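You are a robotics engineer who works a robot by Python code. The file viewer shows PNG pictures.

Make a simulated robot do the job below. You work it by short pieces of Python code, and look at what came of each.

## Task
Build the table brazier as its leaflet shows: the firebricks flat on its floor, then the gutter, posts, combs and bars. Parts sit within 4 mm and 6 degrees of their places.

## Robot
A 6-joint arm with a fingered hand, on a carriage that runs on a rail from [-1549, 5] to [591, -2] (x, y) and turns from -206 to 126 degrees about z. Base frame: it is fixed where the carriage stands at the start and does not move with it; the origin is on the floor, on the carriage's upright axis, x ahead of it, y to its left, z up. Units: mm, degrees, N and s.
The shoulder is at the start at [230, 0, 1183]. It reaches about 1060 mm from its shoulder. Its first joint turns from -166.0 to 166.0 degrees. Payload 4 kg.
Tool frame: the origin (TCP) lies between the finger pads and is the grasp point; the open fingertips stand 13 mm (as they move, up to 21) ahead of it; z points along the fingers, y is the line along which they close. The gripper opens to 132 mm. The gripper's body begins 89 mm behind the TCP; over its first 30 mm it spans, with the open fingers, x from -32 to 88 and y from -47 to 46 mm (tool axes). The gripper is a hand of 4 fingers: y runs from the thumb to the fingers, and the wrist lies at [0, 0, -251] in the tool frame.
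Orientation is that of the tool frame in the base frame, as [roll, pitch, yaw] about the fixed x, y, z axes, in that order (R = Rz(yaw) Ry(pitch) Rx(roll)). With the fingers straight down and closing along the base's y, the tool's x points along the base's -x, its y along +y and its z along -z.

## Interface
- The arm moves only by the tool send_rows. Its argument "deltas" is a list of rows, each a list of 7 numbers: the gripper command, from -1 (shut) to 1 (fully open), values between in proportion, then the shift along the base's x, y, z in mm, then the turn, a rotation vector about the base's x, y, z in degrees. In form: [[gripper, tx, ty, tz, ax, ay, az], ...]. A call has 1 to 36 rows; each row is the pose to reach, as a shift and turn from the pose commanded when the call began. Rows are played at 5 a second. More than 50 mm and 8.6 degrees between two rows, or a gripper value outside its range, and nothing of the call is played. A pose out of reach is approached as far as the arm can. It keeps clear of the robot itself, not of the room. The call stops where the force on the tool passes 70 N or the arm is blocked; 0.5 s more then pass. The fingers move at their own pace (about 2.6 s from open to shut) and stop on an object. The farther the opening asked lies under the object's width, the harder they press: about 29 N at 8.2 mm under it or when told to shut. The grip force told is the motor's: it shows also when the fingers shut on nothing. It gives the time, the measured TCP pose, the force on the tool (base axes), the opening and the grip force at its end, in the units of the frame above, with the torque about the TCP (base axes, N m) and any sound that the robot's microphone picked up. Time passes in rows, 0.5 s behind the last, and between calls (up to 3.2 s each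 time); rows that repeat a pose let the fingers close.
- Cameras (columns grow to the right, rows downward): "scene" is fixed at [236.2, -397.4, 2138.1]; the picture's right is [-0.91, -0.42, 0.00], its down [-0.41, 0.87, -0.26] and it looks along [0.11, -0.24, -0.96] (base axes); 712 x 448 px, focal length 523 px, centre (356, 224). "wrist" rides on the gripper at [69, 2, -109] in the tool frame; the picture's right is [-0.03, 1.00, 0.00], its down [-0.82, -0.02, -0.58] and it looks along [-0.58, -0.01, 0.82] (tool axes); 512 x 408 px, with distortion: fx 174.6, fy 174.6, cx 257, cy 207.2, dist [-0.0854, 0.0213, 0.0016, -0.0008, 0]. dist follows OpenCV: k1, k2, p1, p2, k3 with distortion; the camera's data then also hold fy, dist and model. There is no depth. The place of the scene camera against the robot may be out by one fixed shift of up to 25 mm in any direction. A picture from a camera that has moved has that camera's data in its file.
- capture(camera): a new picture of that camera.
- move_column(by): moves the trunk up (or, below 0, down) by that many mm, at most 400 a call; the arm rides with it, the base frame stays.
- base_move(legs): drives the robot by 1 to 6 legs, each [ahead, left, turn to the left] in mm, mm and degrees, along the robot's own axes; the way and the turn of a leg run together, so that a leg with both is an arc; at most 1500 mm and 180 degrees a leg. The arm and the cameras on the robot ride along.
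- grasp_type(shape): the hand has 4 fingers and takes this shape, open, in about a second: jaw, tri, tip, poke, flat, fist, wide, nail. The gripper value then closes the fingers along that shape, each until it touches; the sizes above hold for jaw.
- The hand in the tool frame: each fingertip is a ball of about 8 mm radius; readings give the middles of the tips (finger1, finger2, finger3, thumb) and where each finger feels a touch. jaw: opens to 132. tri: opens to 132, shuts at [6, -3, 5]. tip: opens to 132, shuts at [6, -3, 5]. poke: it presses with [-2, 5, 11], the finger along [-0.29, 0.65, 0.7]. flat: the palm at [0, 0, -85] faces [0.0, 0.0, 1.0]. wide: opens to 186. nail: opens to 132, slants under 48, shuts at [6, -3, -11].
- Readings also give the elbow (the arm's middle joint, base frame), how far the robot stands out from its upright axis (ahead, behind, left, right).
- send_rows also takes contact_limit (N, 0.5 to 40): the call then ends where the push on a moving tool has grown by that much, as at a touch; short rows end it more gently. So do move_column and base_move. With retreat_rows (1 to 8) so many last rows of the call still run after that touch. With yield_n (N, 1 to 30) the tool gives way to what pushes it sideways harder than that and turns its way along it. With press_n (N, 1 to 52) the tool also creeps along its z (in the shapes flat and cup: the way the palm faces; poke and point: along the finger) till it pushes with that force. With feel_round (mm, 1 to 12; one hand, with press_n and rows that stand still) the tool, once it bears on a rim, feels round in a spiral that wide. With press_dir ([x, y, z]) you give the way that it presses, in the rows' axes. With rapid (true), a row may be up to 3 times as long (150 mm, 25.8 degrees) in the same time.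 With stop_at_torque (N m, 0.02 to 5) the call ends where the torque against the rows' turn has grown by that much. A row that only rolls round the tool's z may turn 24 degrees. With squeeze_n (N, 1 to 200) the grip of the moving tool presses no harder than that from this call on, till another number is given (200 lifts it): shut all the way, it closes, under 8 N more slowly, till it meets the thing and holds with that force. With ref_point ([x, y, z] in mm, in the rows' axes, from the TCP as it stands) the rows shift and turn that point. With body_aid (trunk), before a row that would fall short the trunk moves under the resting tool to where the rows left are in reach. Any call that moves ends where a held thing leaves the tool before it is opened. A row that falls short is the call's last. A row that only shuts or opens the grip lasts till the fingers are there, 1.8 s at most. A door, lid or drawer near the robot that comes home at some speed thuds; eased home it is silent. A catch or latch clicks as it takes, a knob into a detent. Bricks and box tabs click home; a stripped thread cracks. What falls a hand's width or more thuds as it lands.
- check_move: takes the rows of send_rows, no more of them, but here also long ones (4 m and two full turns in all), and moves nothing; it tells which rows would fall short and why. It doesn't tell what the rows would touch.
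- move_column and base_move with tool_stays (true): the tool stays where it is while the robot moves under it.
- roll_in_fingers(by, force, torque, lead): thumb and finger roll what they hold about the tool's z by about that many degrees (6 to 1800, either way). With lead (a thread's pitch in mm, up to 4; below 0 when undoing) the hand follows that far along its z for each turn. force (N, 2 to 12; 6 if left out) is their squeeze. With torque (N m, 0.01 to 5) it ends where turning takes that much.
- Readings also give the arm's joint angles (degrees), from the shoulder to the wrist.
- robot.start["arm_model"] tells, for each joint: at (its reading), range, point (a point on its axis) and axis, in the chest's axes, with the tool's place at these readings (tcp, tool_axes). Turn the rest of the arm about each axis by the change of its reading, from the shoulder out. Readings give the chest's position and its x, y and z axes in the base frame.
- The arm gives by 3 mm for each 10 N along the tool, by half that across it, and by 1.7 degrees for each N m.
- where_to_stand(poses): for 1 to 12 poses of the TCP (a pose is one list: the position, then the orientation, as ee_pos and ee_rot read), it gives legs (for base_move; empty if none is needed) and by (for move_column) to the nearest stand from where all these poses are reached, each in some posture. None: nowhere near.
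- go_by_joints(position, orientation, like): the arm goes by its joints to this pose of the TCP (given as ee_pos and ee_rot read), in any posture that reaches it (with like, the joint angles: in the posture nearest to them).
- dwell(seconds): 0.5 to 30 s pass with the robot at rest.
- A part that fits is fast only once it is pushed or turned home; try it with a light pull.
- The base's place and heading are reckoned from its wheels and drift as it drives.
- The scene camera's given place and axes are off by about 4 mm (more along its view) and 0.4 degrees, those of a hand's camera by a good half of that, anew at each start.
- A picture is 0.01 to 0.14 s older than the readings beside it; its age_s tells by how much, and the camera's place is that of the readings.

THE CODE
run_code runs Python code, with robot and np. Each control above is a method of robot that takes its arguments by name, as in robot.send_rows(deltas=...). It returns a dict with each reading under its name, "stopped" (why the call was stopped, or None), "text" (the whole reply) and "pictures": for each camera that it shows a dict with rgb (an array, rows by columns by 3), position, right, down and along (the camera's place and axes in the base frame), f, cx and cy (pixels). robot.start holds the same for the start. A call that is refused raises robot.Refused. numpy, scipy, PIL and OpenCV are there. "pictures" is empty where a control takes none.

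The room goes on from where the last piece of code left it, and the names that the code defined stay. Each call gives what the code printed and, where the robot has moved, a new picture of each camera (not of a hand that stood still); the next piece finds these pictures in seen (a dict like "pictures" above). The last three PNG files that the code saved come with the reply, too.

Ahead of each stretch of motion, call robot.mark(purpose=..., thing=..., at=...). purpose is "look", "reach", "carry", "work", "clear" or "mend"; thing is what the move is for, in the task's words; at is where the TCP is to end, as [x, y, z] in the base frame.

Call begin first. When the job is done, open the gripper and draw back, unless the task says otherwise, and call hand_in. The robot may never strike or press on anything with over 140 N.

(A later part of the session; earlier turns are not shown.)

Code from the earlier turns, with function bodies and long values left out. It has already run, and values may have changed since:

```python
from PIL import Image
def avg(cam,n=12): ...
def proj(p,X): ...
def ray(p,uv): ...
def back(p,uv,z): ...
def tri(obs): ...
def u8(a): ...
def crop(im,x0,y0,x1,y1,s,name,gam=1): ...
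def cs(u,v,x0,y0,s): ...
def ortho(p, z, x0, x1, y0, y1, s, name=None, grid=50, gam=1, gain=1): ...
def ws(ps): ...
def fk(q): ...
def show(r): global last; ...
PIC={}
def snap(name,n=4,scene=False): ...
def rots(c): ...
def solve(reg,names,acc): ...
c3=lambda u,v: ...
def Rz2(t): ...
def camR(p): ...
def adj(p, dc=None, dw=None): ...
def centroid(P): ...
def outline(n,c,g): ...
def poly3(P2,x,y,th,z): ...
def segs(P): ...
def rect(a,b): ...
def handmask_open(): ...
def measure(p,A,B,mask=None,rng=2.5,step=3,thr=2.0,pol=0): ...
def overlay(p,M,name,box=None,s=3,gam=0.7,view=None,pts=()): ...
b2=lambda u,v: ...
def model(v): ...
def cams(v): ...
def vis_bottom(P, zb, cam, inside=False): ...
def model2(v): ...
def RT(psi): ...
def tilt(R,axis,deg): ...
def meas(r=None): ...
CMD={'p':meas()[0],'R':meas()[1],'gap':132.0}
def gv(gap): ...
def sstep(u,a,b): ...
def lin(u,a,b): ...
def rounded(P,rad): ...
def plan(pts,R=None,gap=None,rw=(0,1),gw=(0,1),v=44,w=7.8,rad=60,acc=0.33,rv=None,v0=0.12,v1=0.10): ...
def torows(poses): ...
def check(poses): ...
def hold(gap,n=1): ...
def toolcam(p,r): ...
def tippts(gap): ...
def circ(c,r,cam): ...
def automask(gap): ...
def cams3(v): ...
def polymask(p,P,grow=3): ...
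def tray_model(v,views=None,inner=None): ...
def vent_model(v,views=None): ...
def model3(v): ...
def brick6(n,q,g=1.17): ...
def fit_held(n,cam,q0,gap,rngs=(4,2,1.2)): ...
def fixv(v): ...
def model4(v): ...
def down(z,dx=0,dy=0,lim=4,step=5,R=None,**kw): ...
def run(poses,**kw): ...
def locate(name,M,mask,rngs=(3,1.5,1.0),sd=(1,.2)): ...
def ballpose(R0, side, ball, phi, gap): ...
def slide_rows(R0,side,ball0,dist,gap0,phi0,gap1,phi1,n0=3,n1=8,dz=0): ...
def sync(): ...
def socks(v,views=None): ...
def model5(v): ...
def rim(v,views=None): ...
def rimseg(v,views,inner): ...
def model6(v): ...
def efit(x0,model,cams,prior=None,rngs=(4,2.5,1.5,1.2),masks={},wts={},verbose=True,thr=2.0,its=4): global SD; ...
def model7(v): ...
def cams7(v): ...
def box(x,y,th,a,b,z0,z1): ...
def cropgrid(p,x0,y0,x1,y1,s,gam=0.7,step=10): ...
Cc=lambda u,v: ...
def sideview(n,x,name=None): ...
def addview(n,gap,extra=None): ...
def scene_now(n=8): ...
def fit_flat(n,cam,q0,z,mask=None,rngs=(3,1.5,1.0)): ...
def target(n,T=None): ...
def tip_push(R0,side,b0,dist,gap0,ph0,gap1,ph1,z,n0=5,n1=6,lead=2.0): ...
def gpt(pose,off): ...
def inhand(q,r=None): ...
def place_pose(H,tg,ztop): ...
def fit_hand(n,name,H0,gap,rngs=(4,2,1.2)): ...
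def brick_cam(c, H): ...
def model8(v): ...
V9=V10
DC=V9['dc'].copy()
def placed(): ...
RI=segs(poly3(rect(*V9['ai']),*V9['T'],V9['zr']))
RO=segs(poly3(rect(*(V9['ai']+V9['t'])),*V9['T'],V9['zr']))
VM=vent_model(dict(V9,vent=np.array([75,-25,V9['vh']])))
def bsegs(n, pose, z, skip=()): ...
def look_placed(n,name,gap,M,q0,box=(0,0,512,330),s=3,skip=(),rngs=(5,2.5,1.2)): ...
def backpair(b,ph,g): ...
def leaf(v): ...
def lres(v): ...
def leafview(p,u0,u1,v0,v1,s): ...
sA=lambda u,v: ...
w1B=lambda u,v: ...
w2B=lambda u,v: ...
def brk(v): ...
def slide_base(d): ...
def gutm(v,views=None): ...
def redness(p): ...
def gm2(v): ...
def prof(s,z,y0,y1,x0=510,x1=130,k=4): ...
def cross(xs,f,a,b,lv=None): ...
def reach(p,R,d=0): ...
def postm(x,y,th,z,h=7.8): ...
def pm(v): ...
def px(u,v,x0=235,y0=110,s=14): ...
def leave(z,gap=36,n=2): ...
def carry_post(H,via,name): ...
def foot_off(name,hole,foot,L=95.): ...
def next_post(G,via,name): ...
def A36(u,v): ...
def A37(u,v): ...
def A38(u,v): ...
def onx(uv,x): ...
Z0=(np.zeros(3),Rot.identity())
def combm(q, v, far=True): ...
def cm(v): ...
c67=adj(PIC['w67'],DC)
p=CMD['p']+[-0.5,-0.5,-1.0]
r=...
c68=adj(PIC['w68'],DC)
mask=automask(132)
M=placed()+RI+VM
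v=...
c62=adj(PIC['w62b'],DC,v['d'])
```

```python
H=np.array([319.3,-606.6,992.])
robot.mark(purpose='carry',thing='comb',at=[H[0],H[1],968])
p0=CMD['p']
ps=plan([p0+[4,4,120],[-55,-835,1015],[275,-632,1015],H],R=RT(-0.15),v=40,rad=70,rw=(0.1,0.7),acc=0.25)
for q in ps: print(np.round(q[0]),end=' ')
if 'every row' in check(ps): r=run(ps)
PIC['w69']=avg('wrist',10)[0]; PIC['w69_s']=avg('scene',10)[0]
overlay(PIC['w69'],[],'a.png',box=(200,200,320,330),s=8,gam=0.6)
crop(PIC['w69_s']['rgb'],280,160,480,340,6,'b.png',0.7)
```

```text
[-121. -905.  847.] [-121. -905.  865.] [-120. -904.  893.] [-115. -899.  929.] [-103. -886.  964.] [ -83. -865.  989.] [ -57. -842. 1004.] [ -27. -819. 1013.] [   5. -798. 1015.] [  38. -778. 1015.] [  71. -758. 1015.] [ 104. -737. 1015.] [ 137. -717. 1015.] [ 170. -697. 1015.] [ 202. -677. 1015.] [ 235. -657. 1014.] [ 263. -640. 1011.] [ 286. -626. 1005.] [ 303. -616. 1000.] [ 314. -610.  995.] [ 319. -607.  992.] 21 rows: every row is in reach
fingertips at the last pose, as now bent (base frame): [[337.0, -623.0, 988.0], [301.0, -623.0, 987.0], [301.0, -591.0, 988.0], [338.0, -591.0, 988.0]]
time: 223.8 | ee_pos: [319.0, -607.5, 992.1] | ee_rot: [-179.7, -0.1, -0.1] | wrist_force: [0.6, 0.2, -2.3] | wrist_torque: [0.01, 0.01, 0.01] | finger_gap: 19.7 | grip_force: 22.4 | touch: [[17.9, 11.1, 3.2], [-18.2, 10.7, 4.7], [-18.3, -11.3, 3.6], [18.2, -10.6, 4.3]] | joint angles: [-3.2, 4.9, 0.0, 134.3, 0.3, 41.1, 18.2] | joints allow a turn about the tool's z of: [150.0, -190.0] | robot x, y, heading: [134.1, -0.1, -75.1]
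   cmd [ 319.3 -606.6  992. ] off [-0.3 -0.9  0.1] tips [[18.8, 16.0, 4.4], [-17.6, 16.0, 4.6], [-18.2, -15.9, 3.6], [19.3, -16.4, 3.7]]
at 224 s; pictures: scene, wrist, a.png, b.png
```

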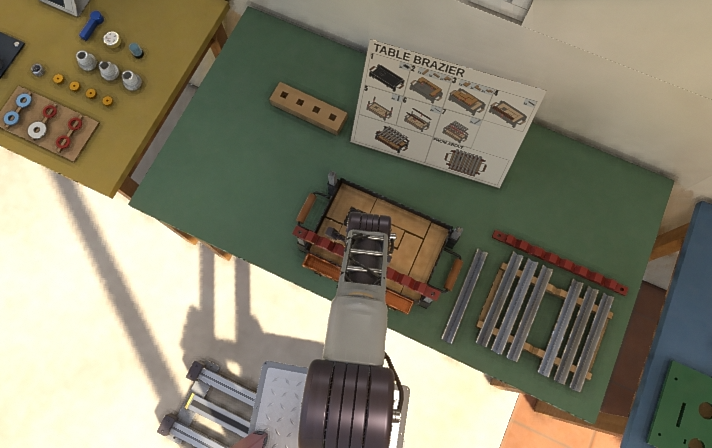

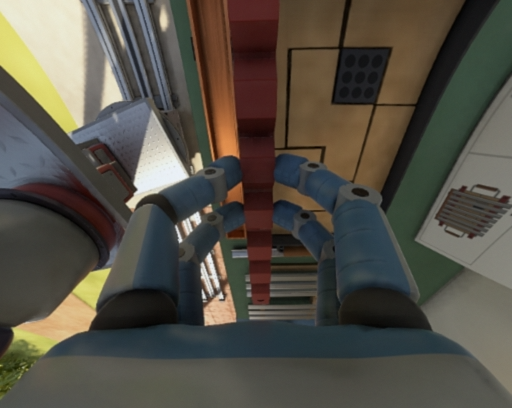

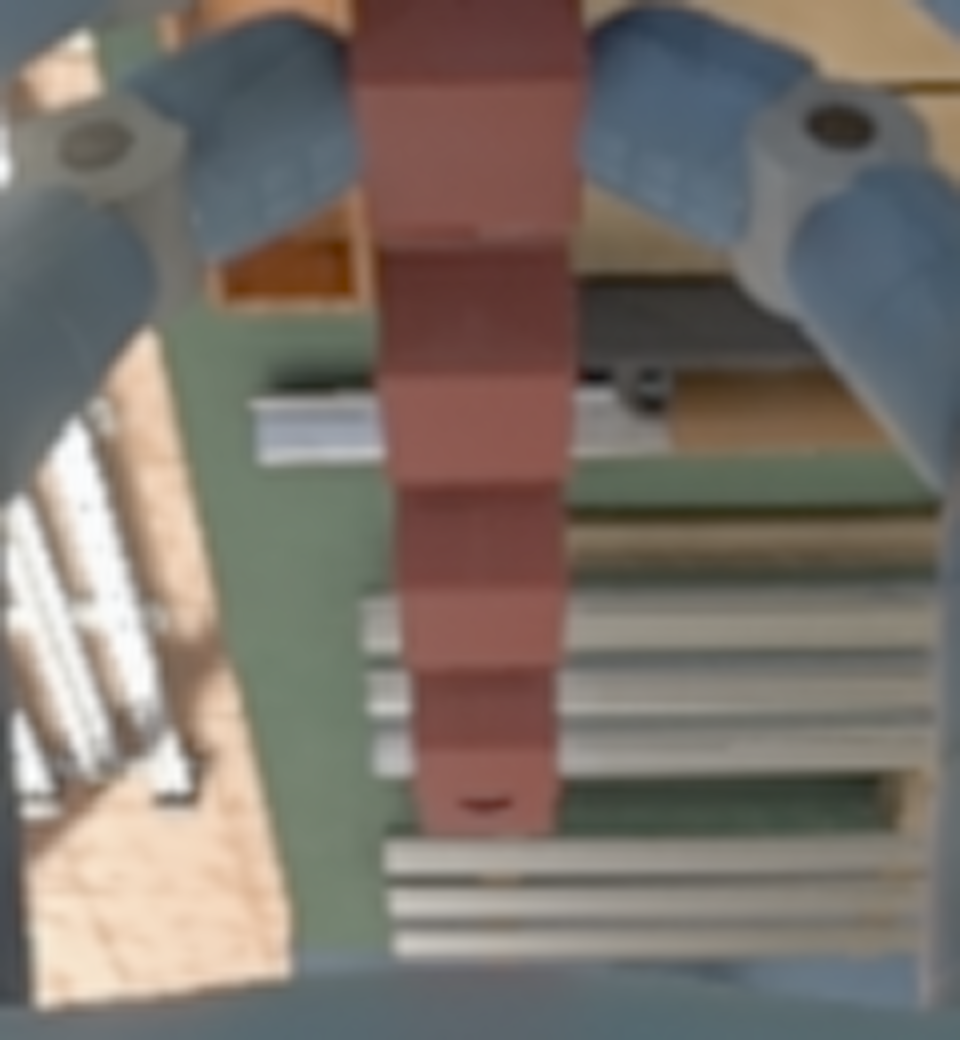

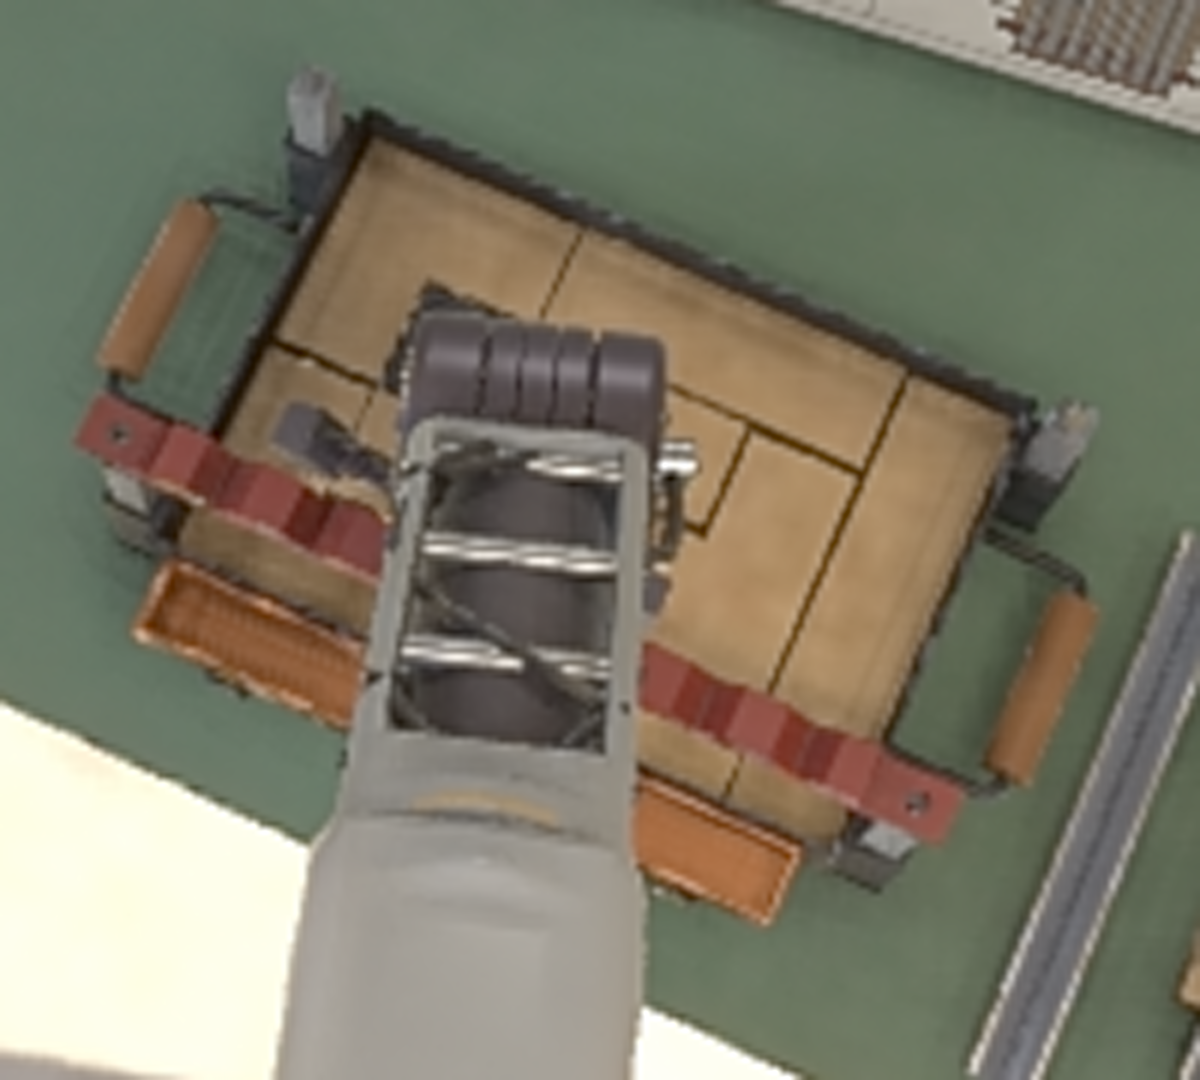

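```python
s=scene_now(24); s0=adj(PIC['w63_s'],None,V9['dS'])
rows=[]
for xc in (484.7,152.0):
    a,_=ortho(s,982,xc-25,xc+25,-631,-581,8,None,grid=10,gam=0.7); b,_=ortho(s0,951,xc-25,xc+25,-631,-581,8,None,grid=10,gam=0.7); c_,_=ortho(s0,967,xc-25,xc+25,-631,-581,8,None,grid=10,gam=0.7)
    rows.append(np.hstack([a,b,c_]))
Image.fromarray(np.vstack(rows)).save('b.png')
mask=automask(16); mask[:,:283]=1
M=placed()+VM+RO[:1]
v=efit(dict(d=np.r_[-0.7,1.2,0,0,0,0]),lambda v:M,lambda v:{'c':adj(PIC['w69'],DC,v['d'])},dict(d=(np.r_[-0.7,1.2,0,0,0,0],[1.5]*3+[.15]*3)),rngs=(2,1.5,1),masks={'c':mask})
c69=adj(PIC['w69'],DC,v['d']); print(brick_cam(c69,Z0)[0], brick_cam(adj(PIC['w69'],DC),Z0)[0])
A=overlay(c69,M,None,box=(200,0,480,280),s=3,gam=0.6)
B,_=ortho(c69,991,130,430,-630,-582,840/300,None,grid=10,gam=0.6)
Image.fromarray(A).save('a.png')
B,_=ortho(c69,991,130,430,-630,-582,5,'c.png',grid=10,gam=0.6)
```

```text
{'c': (424, 0.2)}
  d [-2.27, 1.45, -1.22, 0.07, 0.1, 0.03] +- [0.5, 0.4, 0.4, 0.1, 0.1, 0.1]
[ 317.5  -606.59  991.7  -179.65   -0.02   -0.25] [ 319.94 -608.14  992.81 -179.72   -0.12   -0.28]
at 224 s; pictures: b.png, a.png, c.png
```

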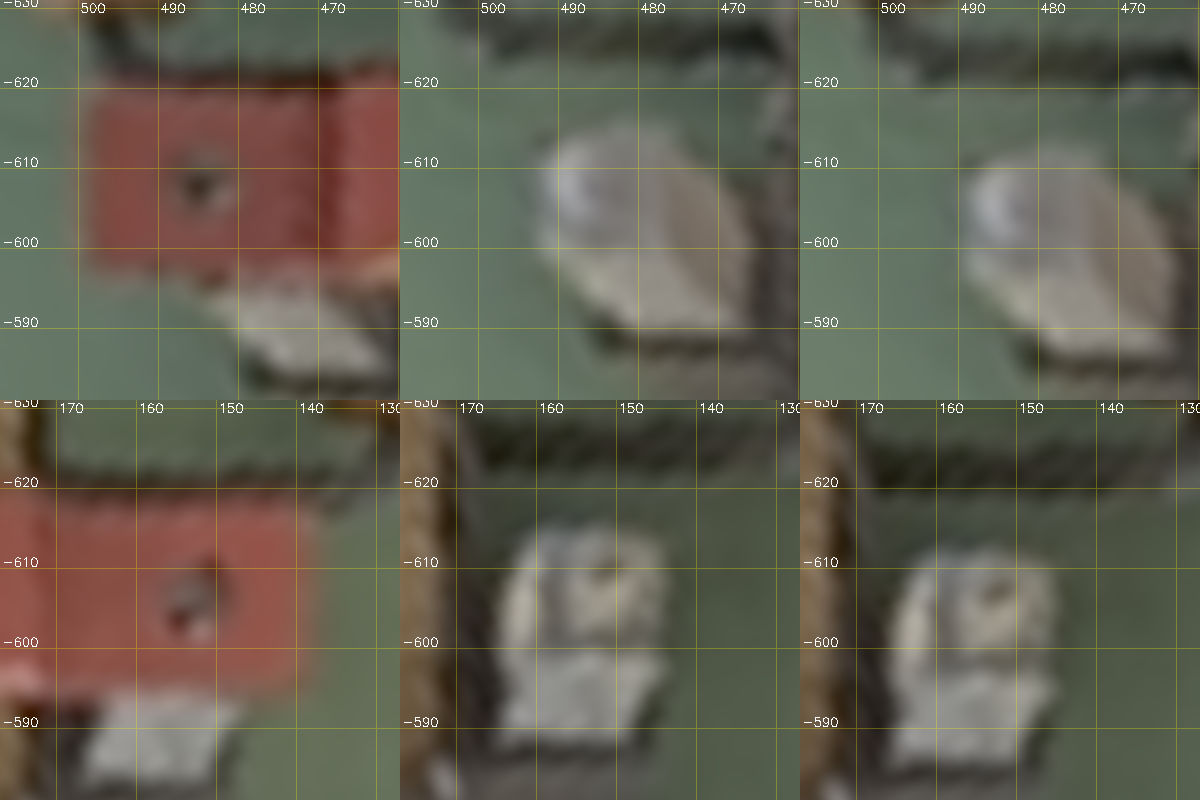

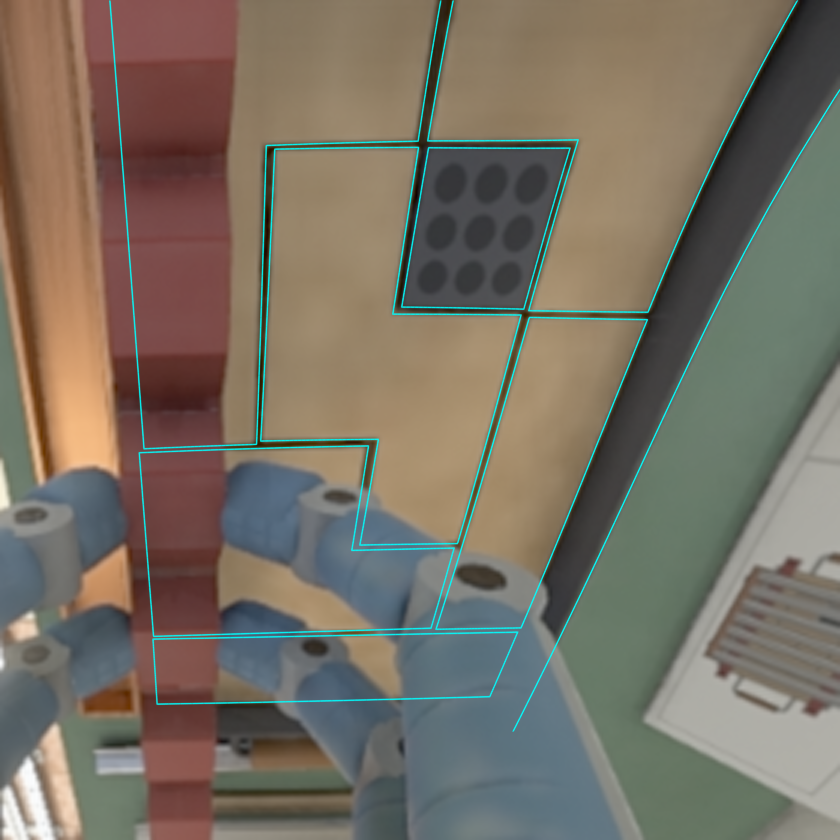

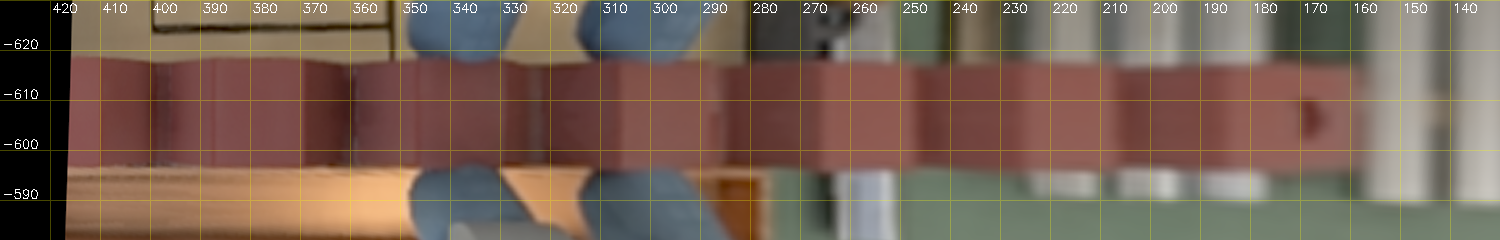

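```python
r=down(963,dx=0.3,dy=0.8,lim=8,step=3,R=RT(0.15))
PIC['w70']=avg('wrist',6)[0]; PIC['w70_s']=avg('scene',10)[0]
overlay(PIC['w70'],[],'a.png',box=(200,200,320,330),s=8,gam=0.6)
crop(PIC['w70_s']['rgb'],280,160,480,340,6,'b.png',0.7)
```

```text
time: 226.3 | ee_pos: [319.7, -606.8, 969.3] | ee_rot: [-179.7, -0.1, -0.1] | wrist_force: [0.1, 0.7, -0.3] | wrist_torque: [0.0, -0.01, 0.0] | finger_gap: 19.7 | grip_force: 22.6 | touch: [[17.6, 11.0, 4.1], [-17.7, 11.1, 4.7], [-18.1, -11.1, 4.1], [19.0, -10.2, 4.5]] | joint angles: [-3.4, 7.4, 0.0, 135.8, 0.3, 37.1, 18.3] | joints allow a turn about the tool's z of: [150.0, -190.0] | robot x, y, heading: [134.1, -0.1, -75.1] | stopped in row 10: the force on the tool changed by as much as was asked; the commanded pose now lies on the row's line, as far along as the tool got
   cmd [ 319.6 -605.8  969.6] gap 12.0
at 226 s; pictures: scene, wrist, a.png, b.png
```

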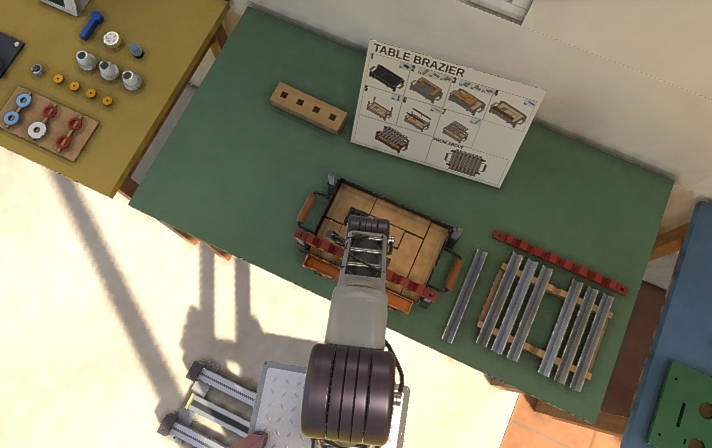

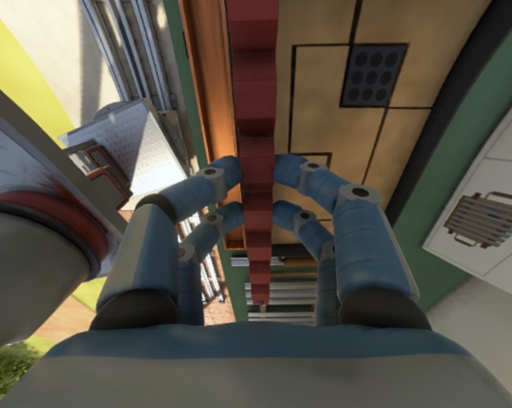

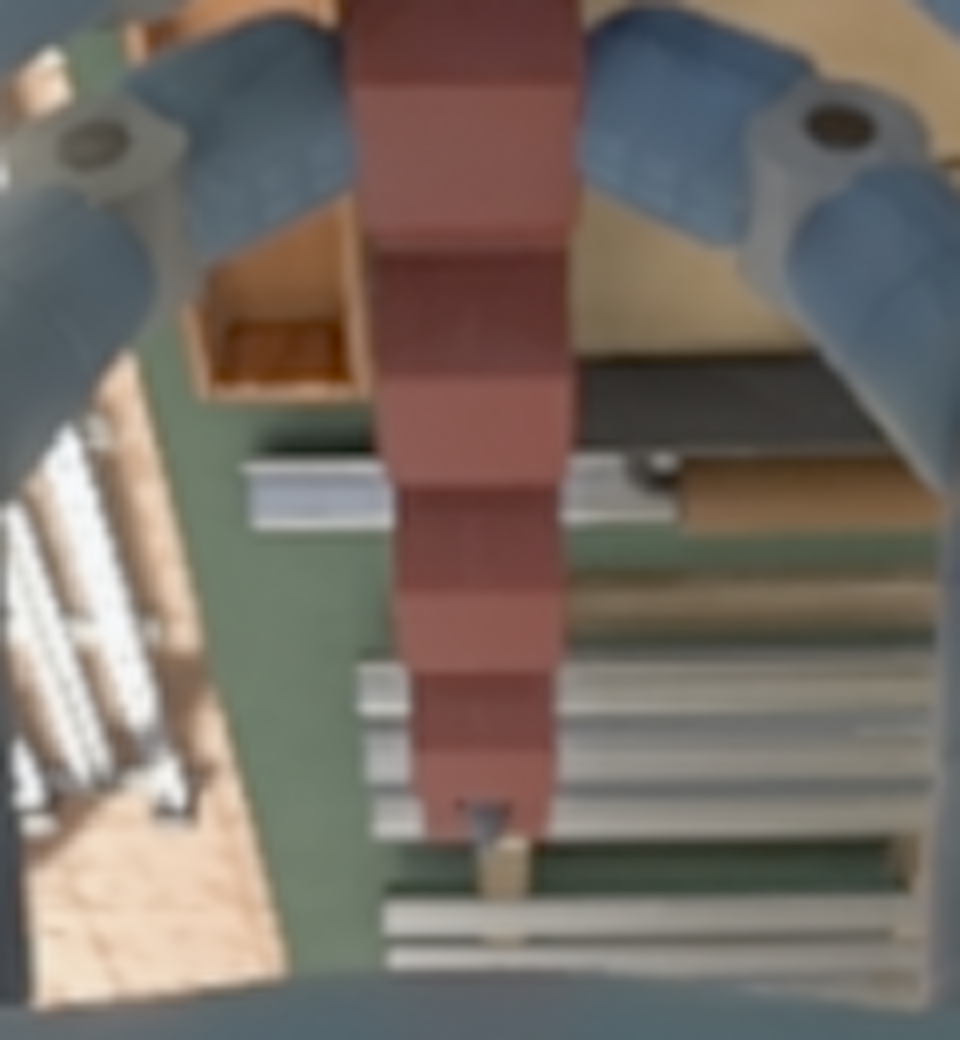

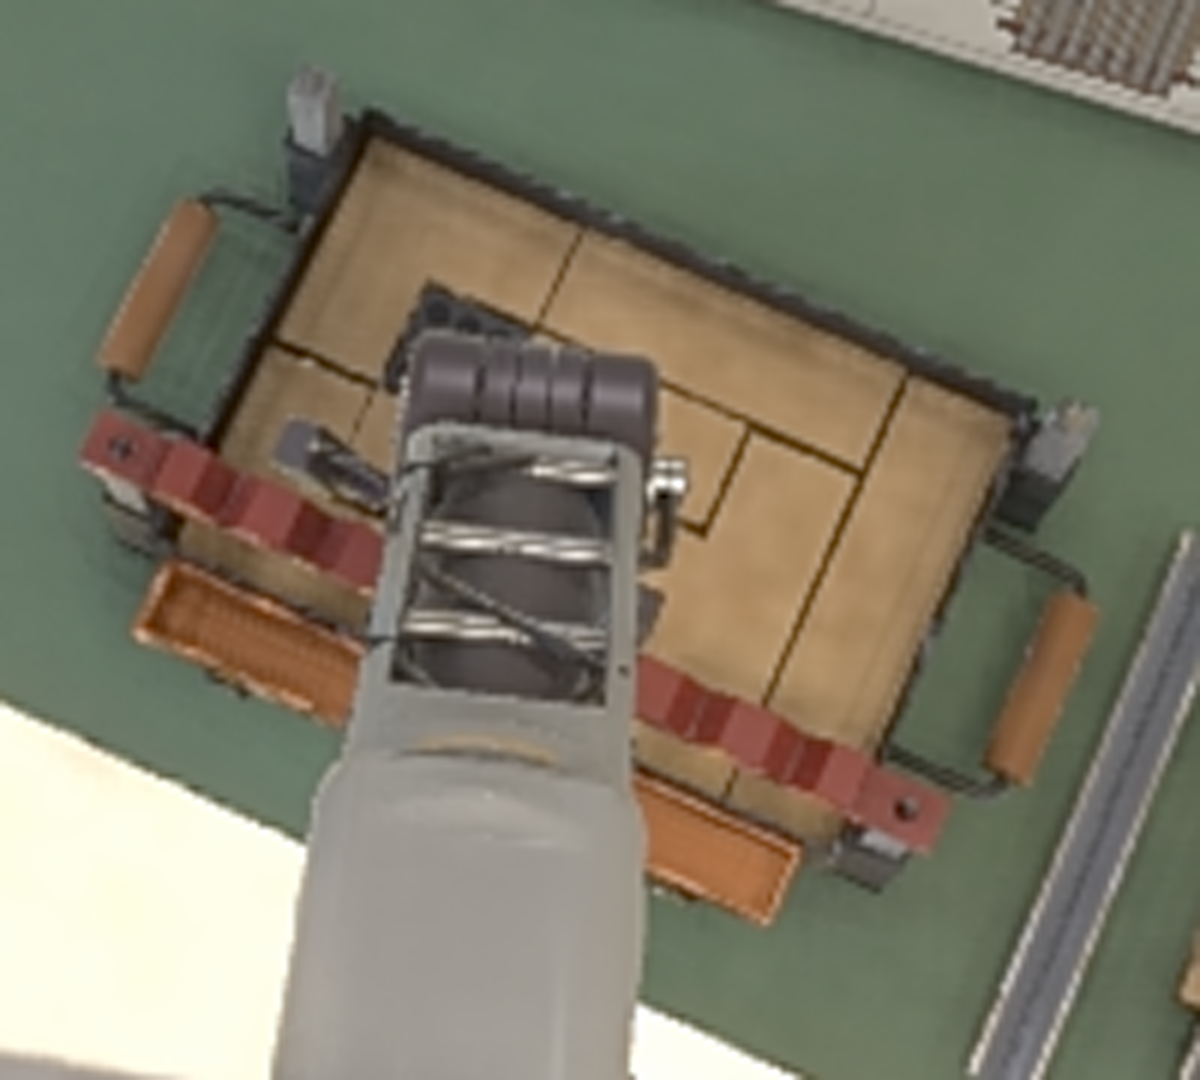

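```python
p=CMD['p'].copy()
robot.mark(purpose='clear',thing='comb',at=[p[0],p[1],1000])
r=run(hold(38,1))
PIC['w71']=avg('wrist',6)[0]; PIC['w71_s']=avg('scene',6)[0]
H=np.array([-123.0,-879.8,876.])
robot.mark(purpose='reach',thing='comb',at=[H[0],H[1],838])
ps=plan([p+[-6,-6,42],[100,-745,1008],np.r_[H[:2]+[6,4],950],H],R=RT(-0.15),gap=96,gw=(0.1,0.6),v=44,rad=50)
for q in ps: print(np.round(q[0]),round(q[2]),end=' ')
if r['finger_gap']>30 and 'every row' in check(ps): r=run(ps,squeeze_n=200)
snap('w72',6,True)
c72=adj(PIC['w72'],DC); print(brick_cam(c72,Z0)[0])
a,_=ortho(c72,837.5,-220,-20,-870,-790,6,None,grid=10,gam=0.6); b,_=ortho(c72,847,-220,-20,-870,-790,6,None,grid=10,gam=0.6)
Image.fromarray(np.vstack([a,b])).save('a.png')
crop(PIC['w72_s']['rgb'],280,160,480,340,6,'b.png',0.7)
```

```text
time: 228.3 | ee_pos: [319.6, -606.8, 969.3] | ee_rot: [-179.7, -0.1, -0.1] | wrist_force: [0.6, -0.3, 0.5] | mean force: [-0.19, -0.19, 0.19] | wrist_torque: [0.03, 0.03, -0.02] | finger_gap: 37.1 | grip_force: 0.1 | joint angles: [-3.4, 7.4, 0.0, 135.8, 0.3, 37.1, 18.3] | joints allow a turn about the tool's z of: [150.0, -190.0] | robot x, y, heading: [134.1, -0.1, -75.1]
   cmd [ 319.6 -605.8  969.6] off [ 0.  -1.  -0.3] tips [[17.5, 26.9, 4.7], [-18.4, 27.3, 4.9], [-17.8, -27.2, 5.0], [19.5, -26.7, 6.5]]
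[ 317. -608.  981.] 38 [ 304. -617. 1001.] 38 [ 272. -637. 1011.] 41 [ 236. -660. 1010.] 50 [ 199. -683. 1010.] 58 [ 163. -706. 1009.] 66 [ 127. -728. 1008.] 74 [  90. -751. 1004.] 83 [  54. -773.  996.] 91 [  18. -794.  986.] 96 [ -18. -816.  977.] 96 [ -54. -838.  967.] 96 [ -89. -859.  956.] 96 [-113. -874.  931.] 96 [-121. -878.  904.] 96 [-122. -879.  885.] 96 [-123. -880.  876.] 96 17 rows: every row is in reach
fingertips at the last pose, as now bent (base frame): [[-105.0, -907.0, 871.0], [-141.0, -907.0, 871.0], [-141.0, -853.0, 871.0], [-104.0, -853.0, 870.0]]
time: 232.2 | ee_pos: [-122.5, -879.8, 876.2] | ee_rot: [-179.7, -0.1, -0.1] | wrist_force: [-0.2, 0.5, -0.2] | wrist_torque: [0.03, 0.0, 0.0] | finger_gap: 96.2 | grip_force: 0.1 | joint angles: [43.7, 52.4, 0.0, 72.6, -0.1, 55.4, -28.5] | joints allow a turn about the tool's z of: [200.0, -140.0] | robot x, y, heading: [134.1, -0.1, -75.1]
   cmd [-123.  -879.8  876. ] off [0.5 0.  0.2] tips [[18.0, 55.3, 6.5], [-17.8, 55.8, 6.3], [-18.4, -56.2, 6.6], [18.6, -56.4, 6.3]]
[-123.05 -878.97  875.12 -179.59   -0.12   -0.29]
at 232 s; pictures: scene, wrist, a.png, b.png
```

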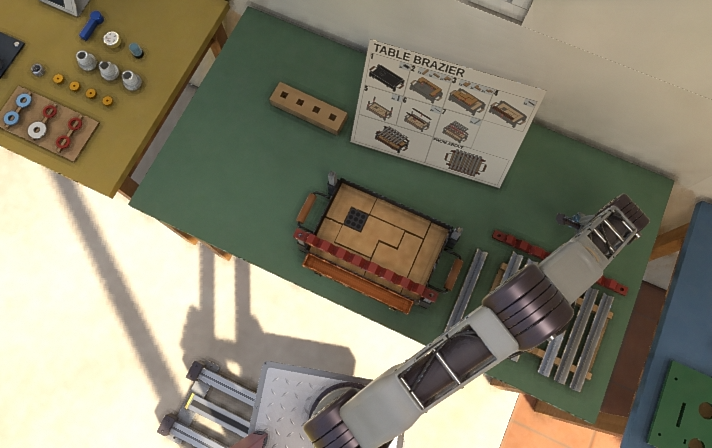

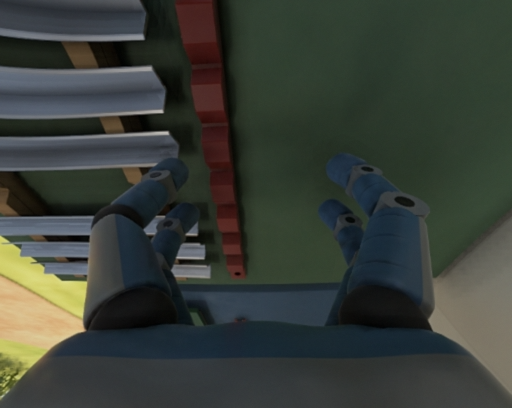

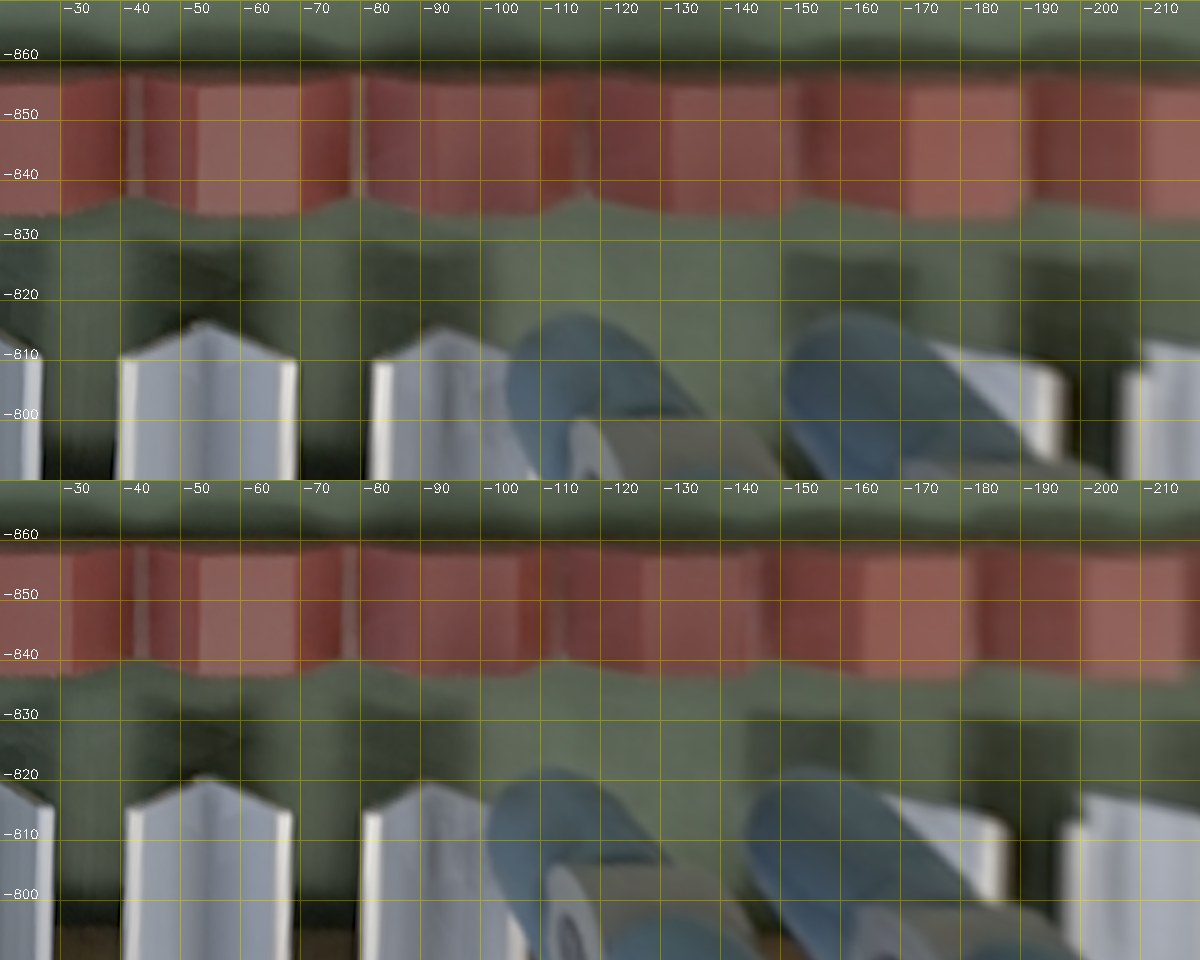

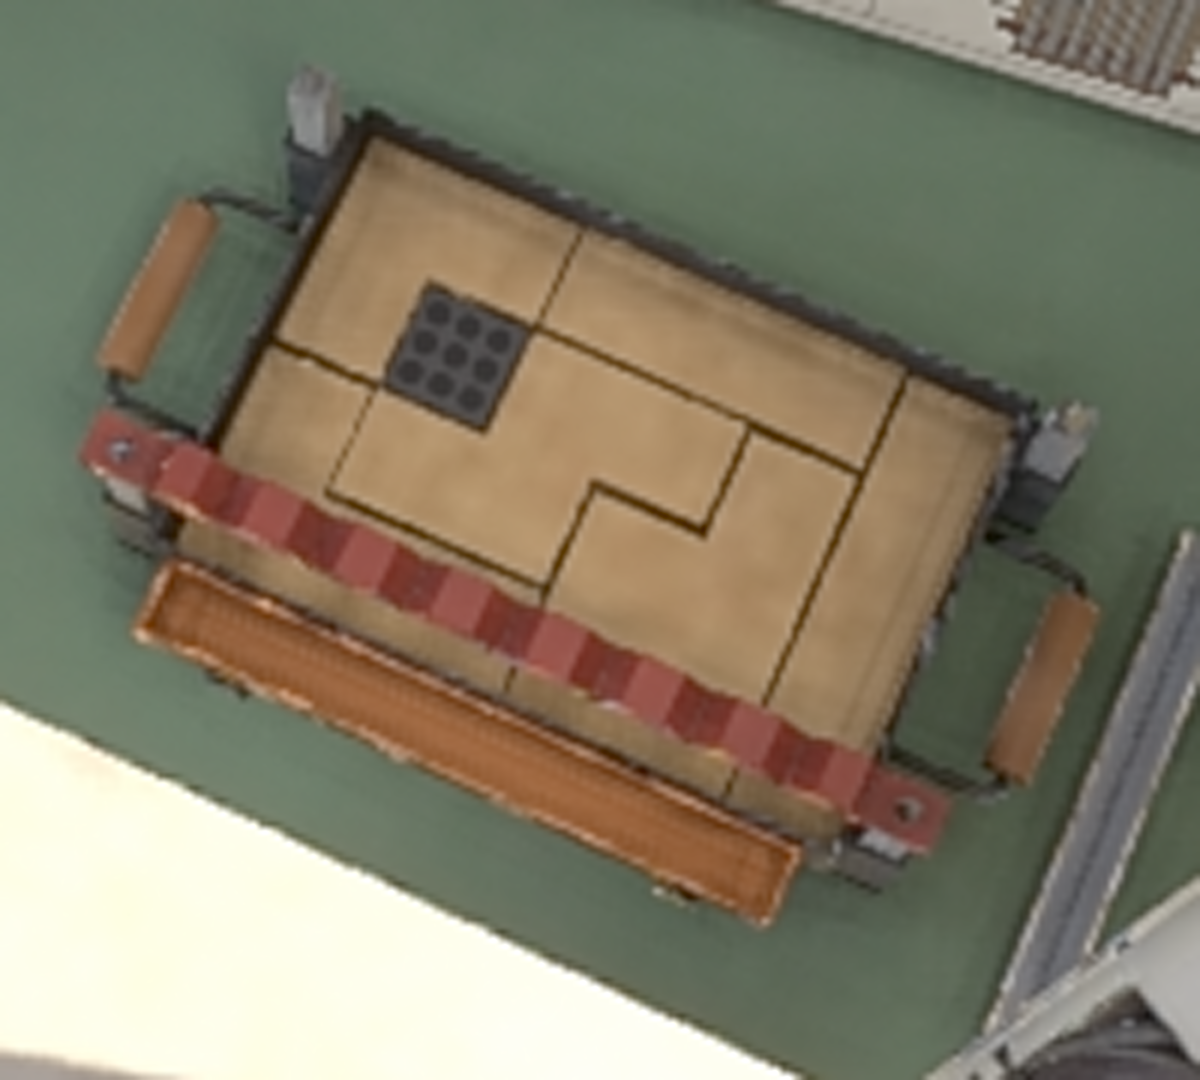

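```python
r=down(839.5,dx=0,dy=-2.2,lim=3,step=6)
snap('w73',3)
if not r['stopped']:
    p=CMD['p'].copy(); R=CMD['R']
    robot.mark(purpose='work',thing='comb',at=[p[0],p[1]-29,p[2]])
    r=run([(p+[0,-d,0],R,96) for d in (3,9,16,22,27,29.5)])
    p=CMD['p'].copy(); q=p+[1.8,37.2,-1.8]
    robot.mark(purpose='reach',thing='comb',at=q.tolist())
    f=[0.15,0.35,0.55,0.72,0.86,0.95,1.0]; g=[96,92,82,71,60,50,42]
    r=run([(p+(q-p)*a,R,b) for a,b in zip(f,g)])
snap('w74',4,True)
c74=adj(PIC['w74'],DC); print(brick_cam(c74,Z0)[0])
im,_=ortho(c74,837.5,-310,-10,-910,-800,4.5,'b.png',grid=10,gam=0.6)
```

```text
time: 234.0 | ee_pos: [-123.7, -882.8, 839.1] | ee_rot: [-179.7, -0.1, -0.1] | wrist_force: [-0.9, 0.4, -0.3] | wrist_torque: [0.03, 0.01, 0.0] | finger_gap: 95.9 | grip_force: 0.1 | joint angles: [43.6, 55.5, 0.0, 72.3, -0.2, 52.5, -28.3] | joints allow a turn about the tool's z of: [200.0, -140.0] | robot x, y, heading: [134.1, -0.1, -75.1]
   cmd [-123.  -882.   839.5] off [-0.7 -0.8 -0.4] tips [[18.0, 55.3, 6.5], [-17.8, 55.8, 6.3], [-17.6, -55.1, 4.5], [18.6, -56.4, 6.3]]
time: 235.7 | ee_pos: [-122.8, -913.0, 840.4] | ee_rot: [-179.7, -0.1, -0.1] | wrist_force: [0.5, 1.3, 0.2] | wrist_torque: [0.01, -0.02, -0.03] | finger_gap: 96.0 | grip_force: 0.1 | touch: [-, -, [-17.6, -48.9, 5.3], -] | joint angles: [42.4, 59.2, 0.0, 64.4, -0.1, 56.8, -27.2] | joints allow a turn about the tool's z of: [200.0, -140.0] | robot x, y, heading: [134.1, -0.1, -75.1]
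   cmd [-123.  -911.5  839.5] off [ 0.2 -1.5  0.9] tips [[18.0, 55.3, 6.5], [-17.8, 55.8, 6.3], [-17.6, -55.1, 4.5], [18.8, -55.9, 4.7]]
time: 237.6 | ee_pos: [-122.5, -874.9, 838.5] | ee_rot: [-179.6, -0.1, -0.2] | wrist_force: [0.3, 0.4, 0.2] | wrist_torque: [0.0, 0.01, 0.03] | finger_gap: 41.9 | grip_force: 0.2 | joint angles: [43.8, 54.7, 0.0, 74.3, -0.1, 51.3, -28.5] | joints allow a turn about the tool's z of: [200.0, -140.0] | robot x, y, heading: [134.1, -0.1, -75.1]
   cmd [-121.2 -874.3  837.7] off [-1.3 -0.6  0.8] tips [[18.6, 29.4, 4.9], [-18.6, 28.2, 4.9], [-18.7, -27.3, 5.3], [19.0, -28.3, 4.8]]
[-123.28 -874.43  839.   -179.58   -0.06   -0.22]
at 238 s; pictures: scene, wrist, b.png
```

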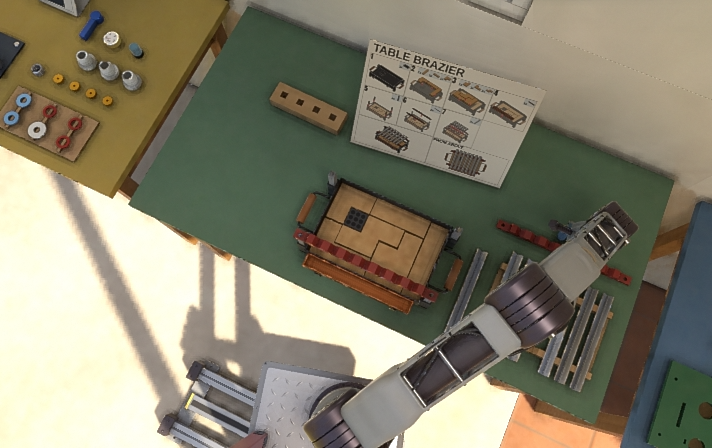

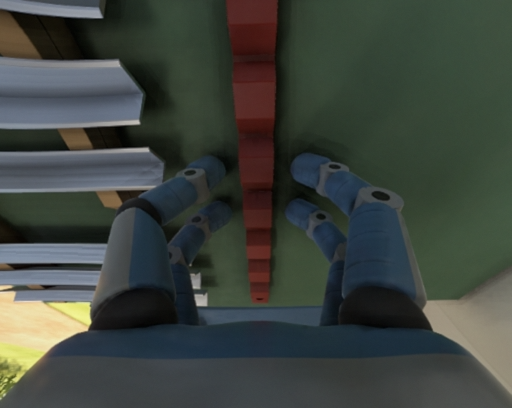

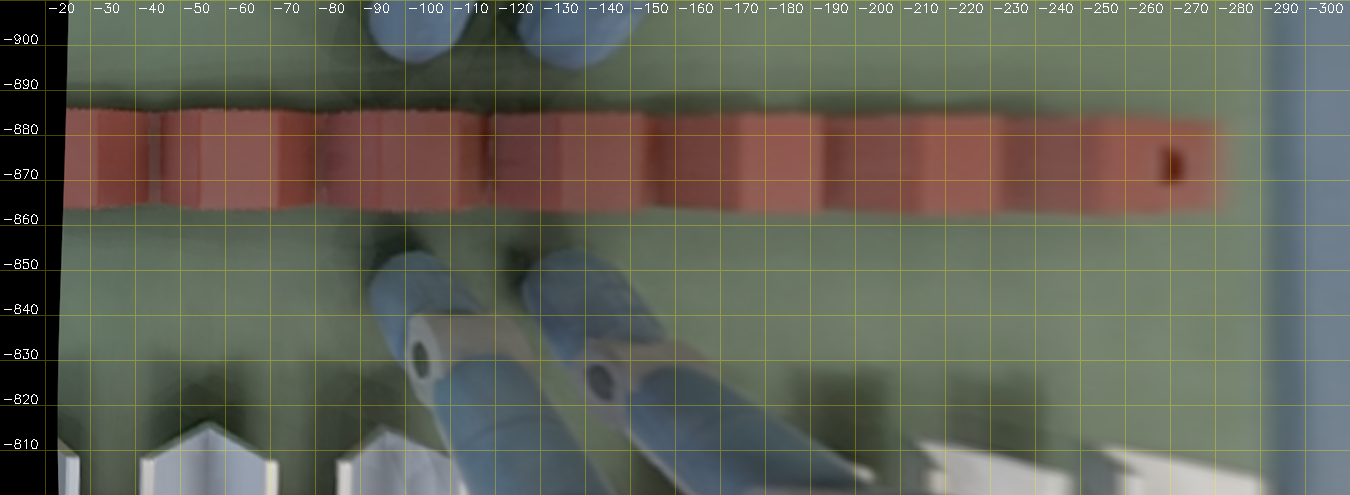

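```python
r=run(hold(12,2),squeeze_n=22)
if r['grip_force']<18: r=run(hold(12,2),squeeze_n=22)
snap('w75',3); print(r['fingertips'])
if r['grip_force']>18 and max(abs(t[1]) for t in r['fingertips'])<19:
    H=np.array([319.0,-776.0,992.])
    robot.mark(purpose='carry',thing='comb',at=[H[0],H[1],968])
    p0=CMD['p']
    ps=plan([p0+[4,0,120],[-55,-855,1015],[270,-785,1015],H],R=RT(0.1),v=40,rad=70,rw=(0.1,0.7),acc=0.25)
    if 'every row' in check(ps): r=run(ps)
    PIC['w76']=avg('wrist',10)[0]; PIC['w76_s']=avg('scene',10)[0]
    s=scene_now(24); s0=adj(PIC['w72_s'],None,V9['dS'])
    rows=[]
    for xc in (484.3,151.6):
        a,_=ortho(s,982,xc-25,xc+25,-801,-751,8,None,grid=10,gam=0.7); b,_=ortho(s0,951,xc-25,xc+25,-801,-751,8,None,grid=10,gam=0.7); c_,_=ortho(s0,967,xc-25,xc+25,-801,-751,8,None,grid=10,gam=0.7)
        rows.append(np.hstack([a,b,c_]))
    Image.fromarray(np.vstack(rows)).save('b.png')
    mask=automask(16); mask[:,226:]=1
    M=placed()+VM
    v=efit(dict(d=np.r_[-1.5,1.2,0,0,0,0]),lambda v:M,lambda v:{'c':adj(PIC['w76'],DC,v['d'])},dict(d=(np.r_[-1.5,1.2,0,0,0,0],[1.5]*3+[.15]*3)),rngs=(2,1.5,1),masks={'c':mask})
    c76=adj(PIC['w76'],DC,v['d']); print(brick_cam(c76,Z0)[0], brick_cam(adj(PIC['w76'],DC),Z0)[0])
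    overlay(c76,M+RO,'a.png',box=(40,0,320,280),s=3,gam=0.6)
    B,_=ortho(c76,991,130,430,-800,-752,5,'c.png',grid=10,gam=0.6)
```

```text
time: 238.9 | ee_pos: [-121.9, -875.2, 836.6] | ee_rot: [-179.5, -0.1, -0.1] | wrist_force: [0.2, -0.6, 1.4] | mean force: [-0.08, 0.38, -0.08] | wrist_torque: [-0.02, 0.02, 0.01] | finger_gap: 18.6 | grip_force: 21.9 | touch: [[17.5, 11.2, 3.5], [-18.2, 11.2, 5.2], [-17.8, -11.1, 4.3], [19.0, -10.7, 4.9]] | joint angles: [43.8, 54.8, 0.0, 74.3, -0.2, 51.2, -28.5] | joints allow a turn about the tool's z of: [200.0, -140.0] | robot x, y, heading: [134.1, -0.1, -75.1]
   cmd [-121.2 -874.3  837.7] off [-0.7 -0.9 -1.1] tips [[18.3, 16.3, 3.5], [-17.7, 15.8, 5.3], [-18.1, -16.5, 3.5], [19.1, -16.0, 5.0]]
[[18.3, 16.3, 3.5], [-17.7, 15.8, 5.3], [-18.1, -16.5, 3.5], [19.1, -16.0, 5.0]]
19 rows: every row is in reach
fingertips at the last pose, as now bent (base frame): [[337.0, -792.0, 988.0], [301.0, -792.0, 987.0], [301.0, -760.0, 988.0], [338.0, -761.0, 987.0]]
time: 243.2 | ee_pos: [318.5, -775.9, 991.6] | ee_rot: [-179.7, 0.0, 0.0] | wrist_force: [-1.0, -0.3, -4.3] | wrist_torque: [-0.02, 0.03, 0.02] | finger_gap: 18.6 | grip_force: 22.6 | touch: [[18.1, 11.9, 3.7], [-18.1, 11.1, 4.7], [-18.4, -10.6, 4.1], [19.3, -9.3, 4.3]] | joint angles: [2.6, 23.1, 0.0, 107.5, 0.0, 49.7, 12.5] | joints allow a turn about the tool's z of: [160.0, -180.0] | robot x, y, heading: [134.1, -0.1, -75.1]
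   cmd [ 319. -776.  992.] off [-0.5  0.1 -0.4] tips [[18.3, 16.3, 3.5], [-17.7, 15.8, 5.3], [-18.1, -16.5, 3.5], [18.9, -15.2, 3.7]]
{'c': (351, 0.3)}
  d [-0.35, 1.25, -0.96, -0.2, -0.1, 0.1] +- [0.5, 0.4, 0.4, 0.1, 0.1, 0.1]
[ 317.37 -775.19  991.26 -179.92   -0.11   -0.24] [ 317.53 -775.96  992.35 -179.72   -0.01   -0.34]
at 243 s; pictures: scene, wrist, b.png, a.png, c.png
```

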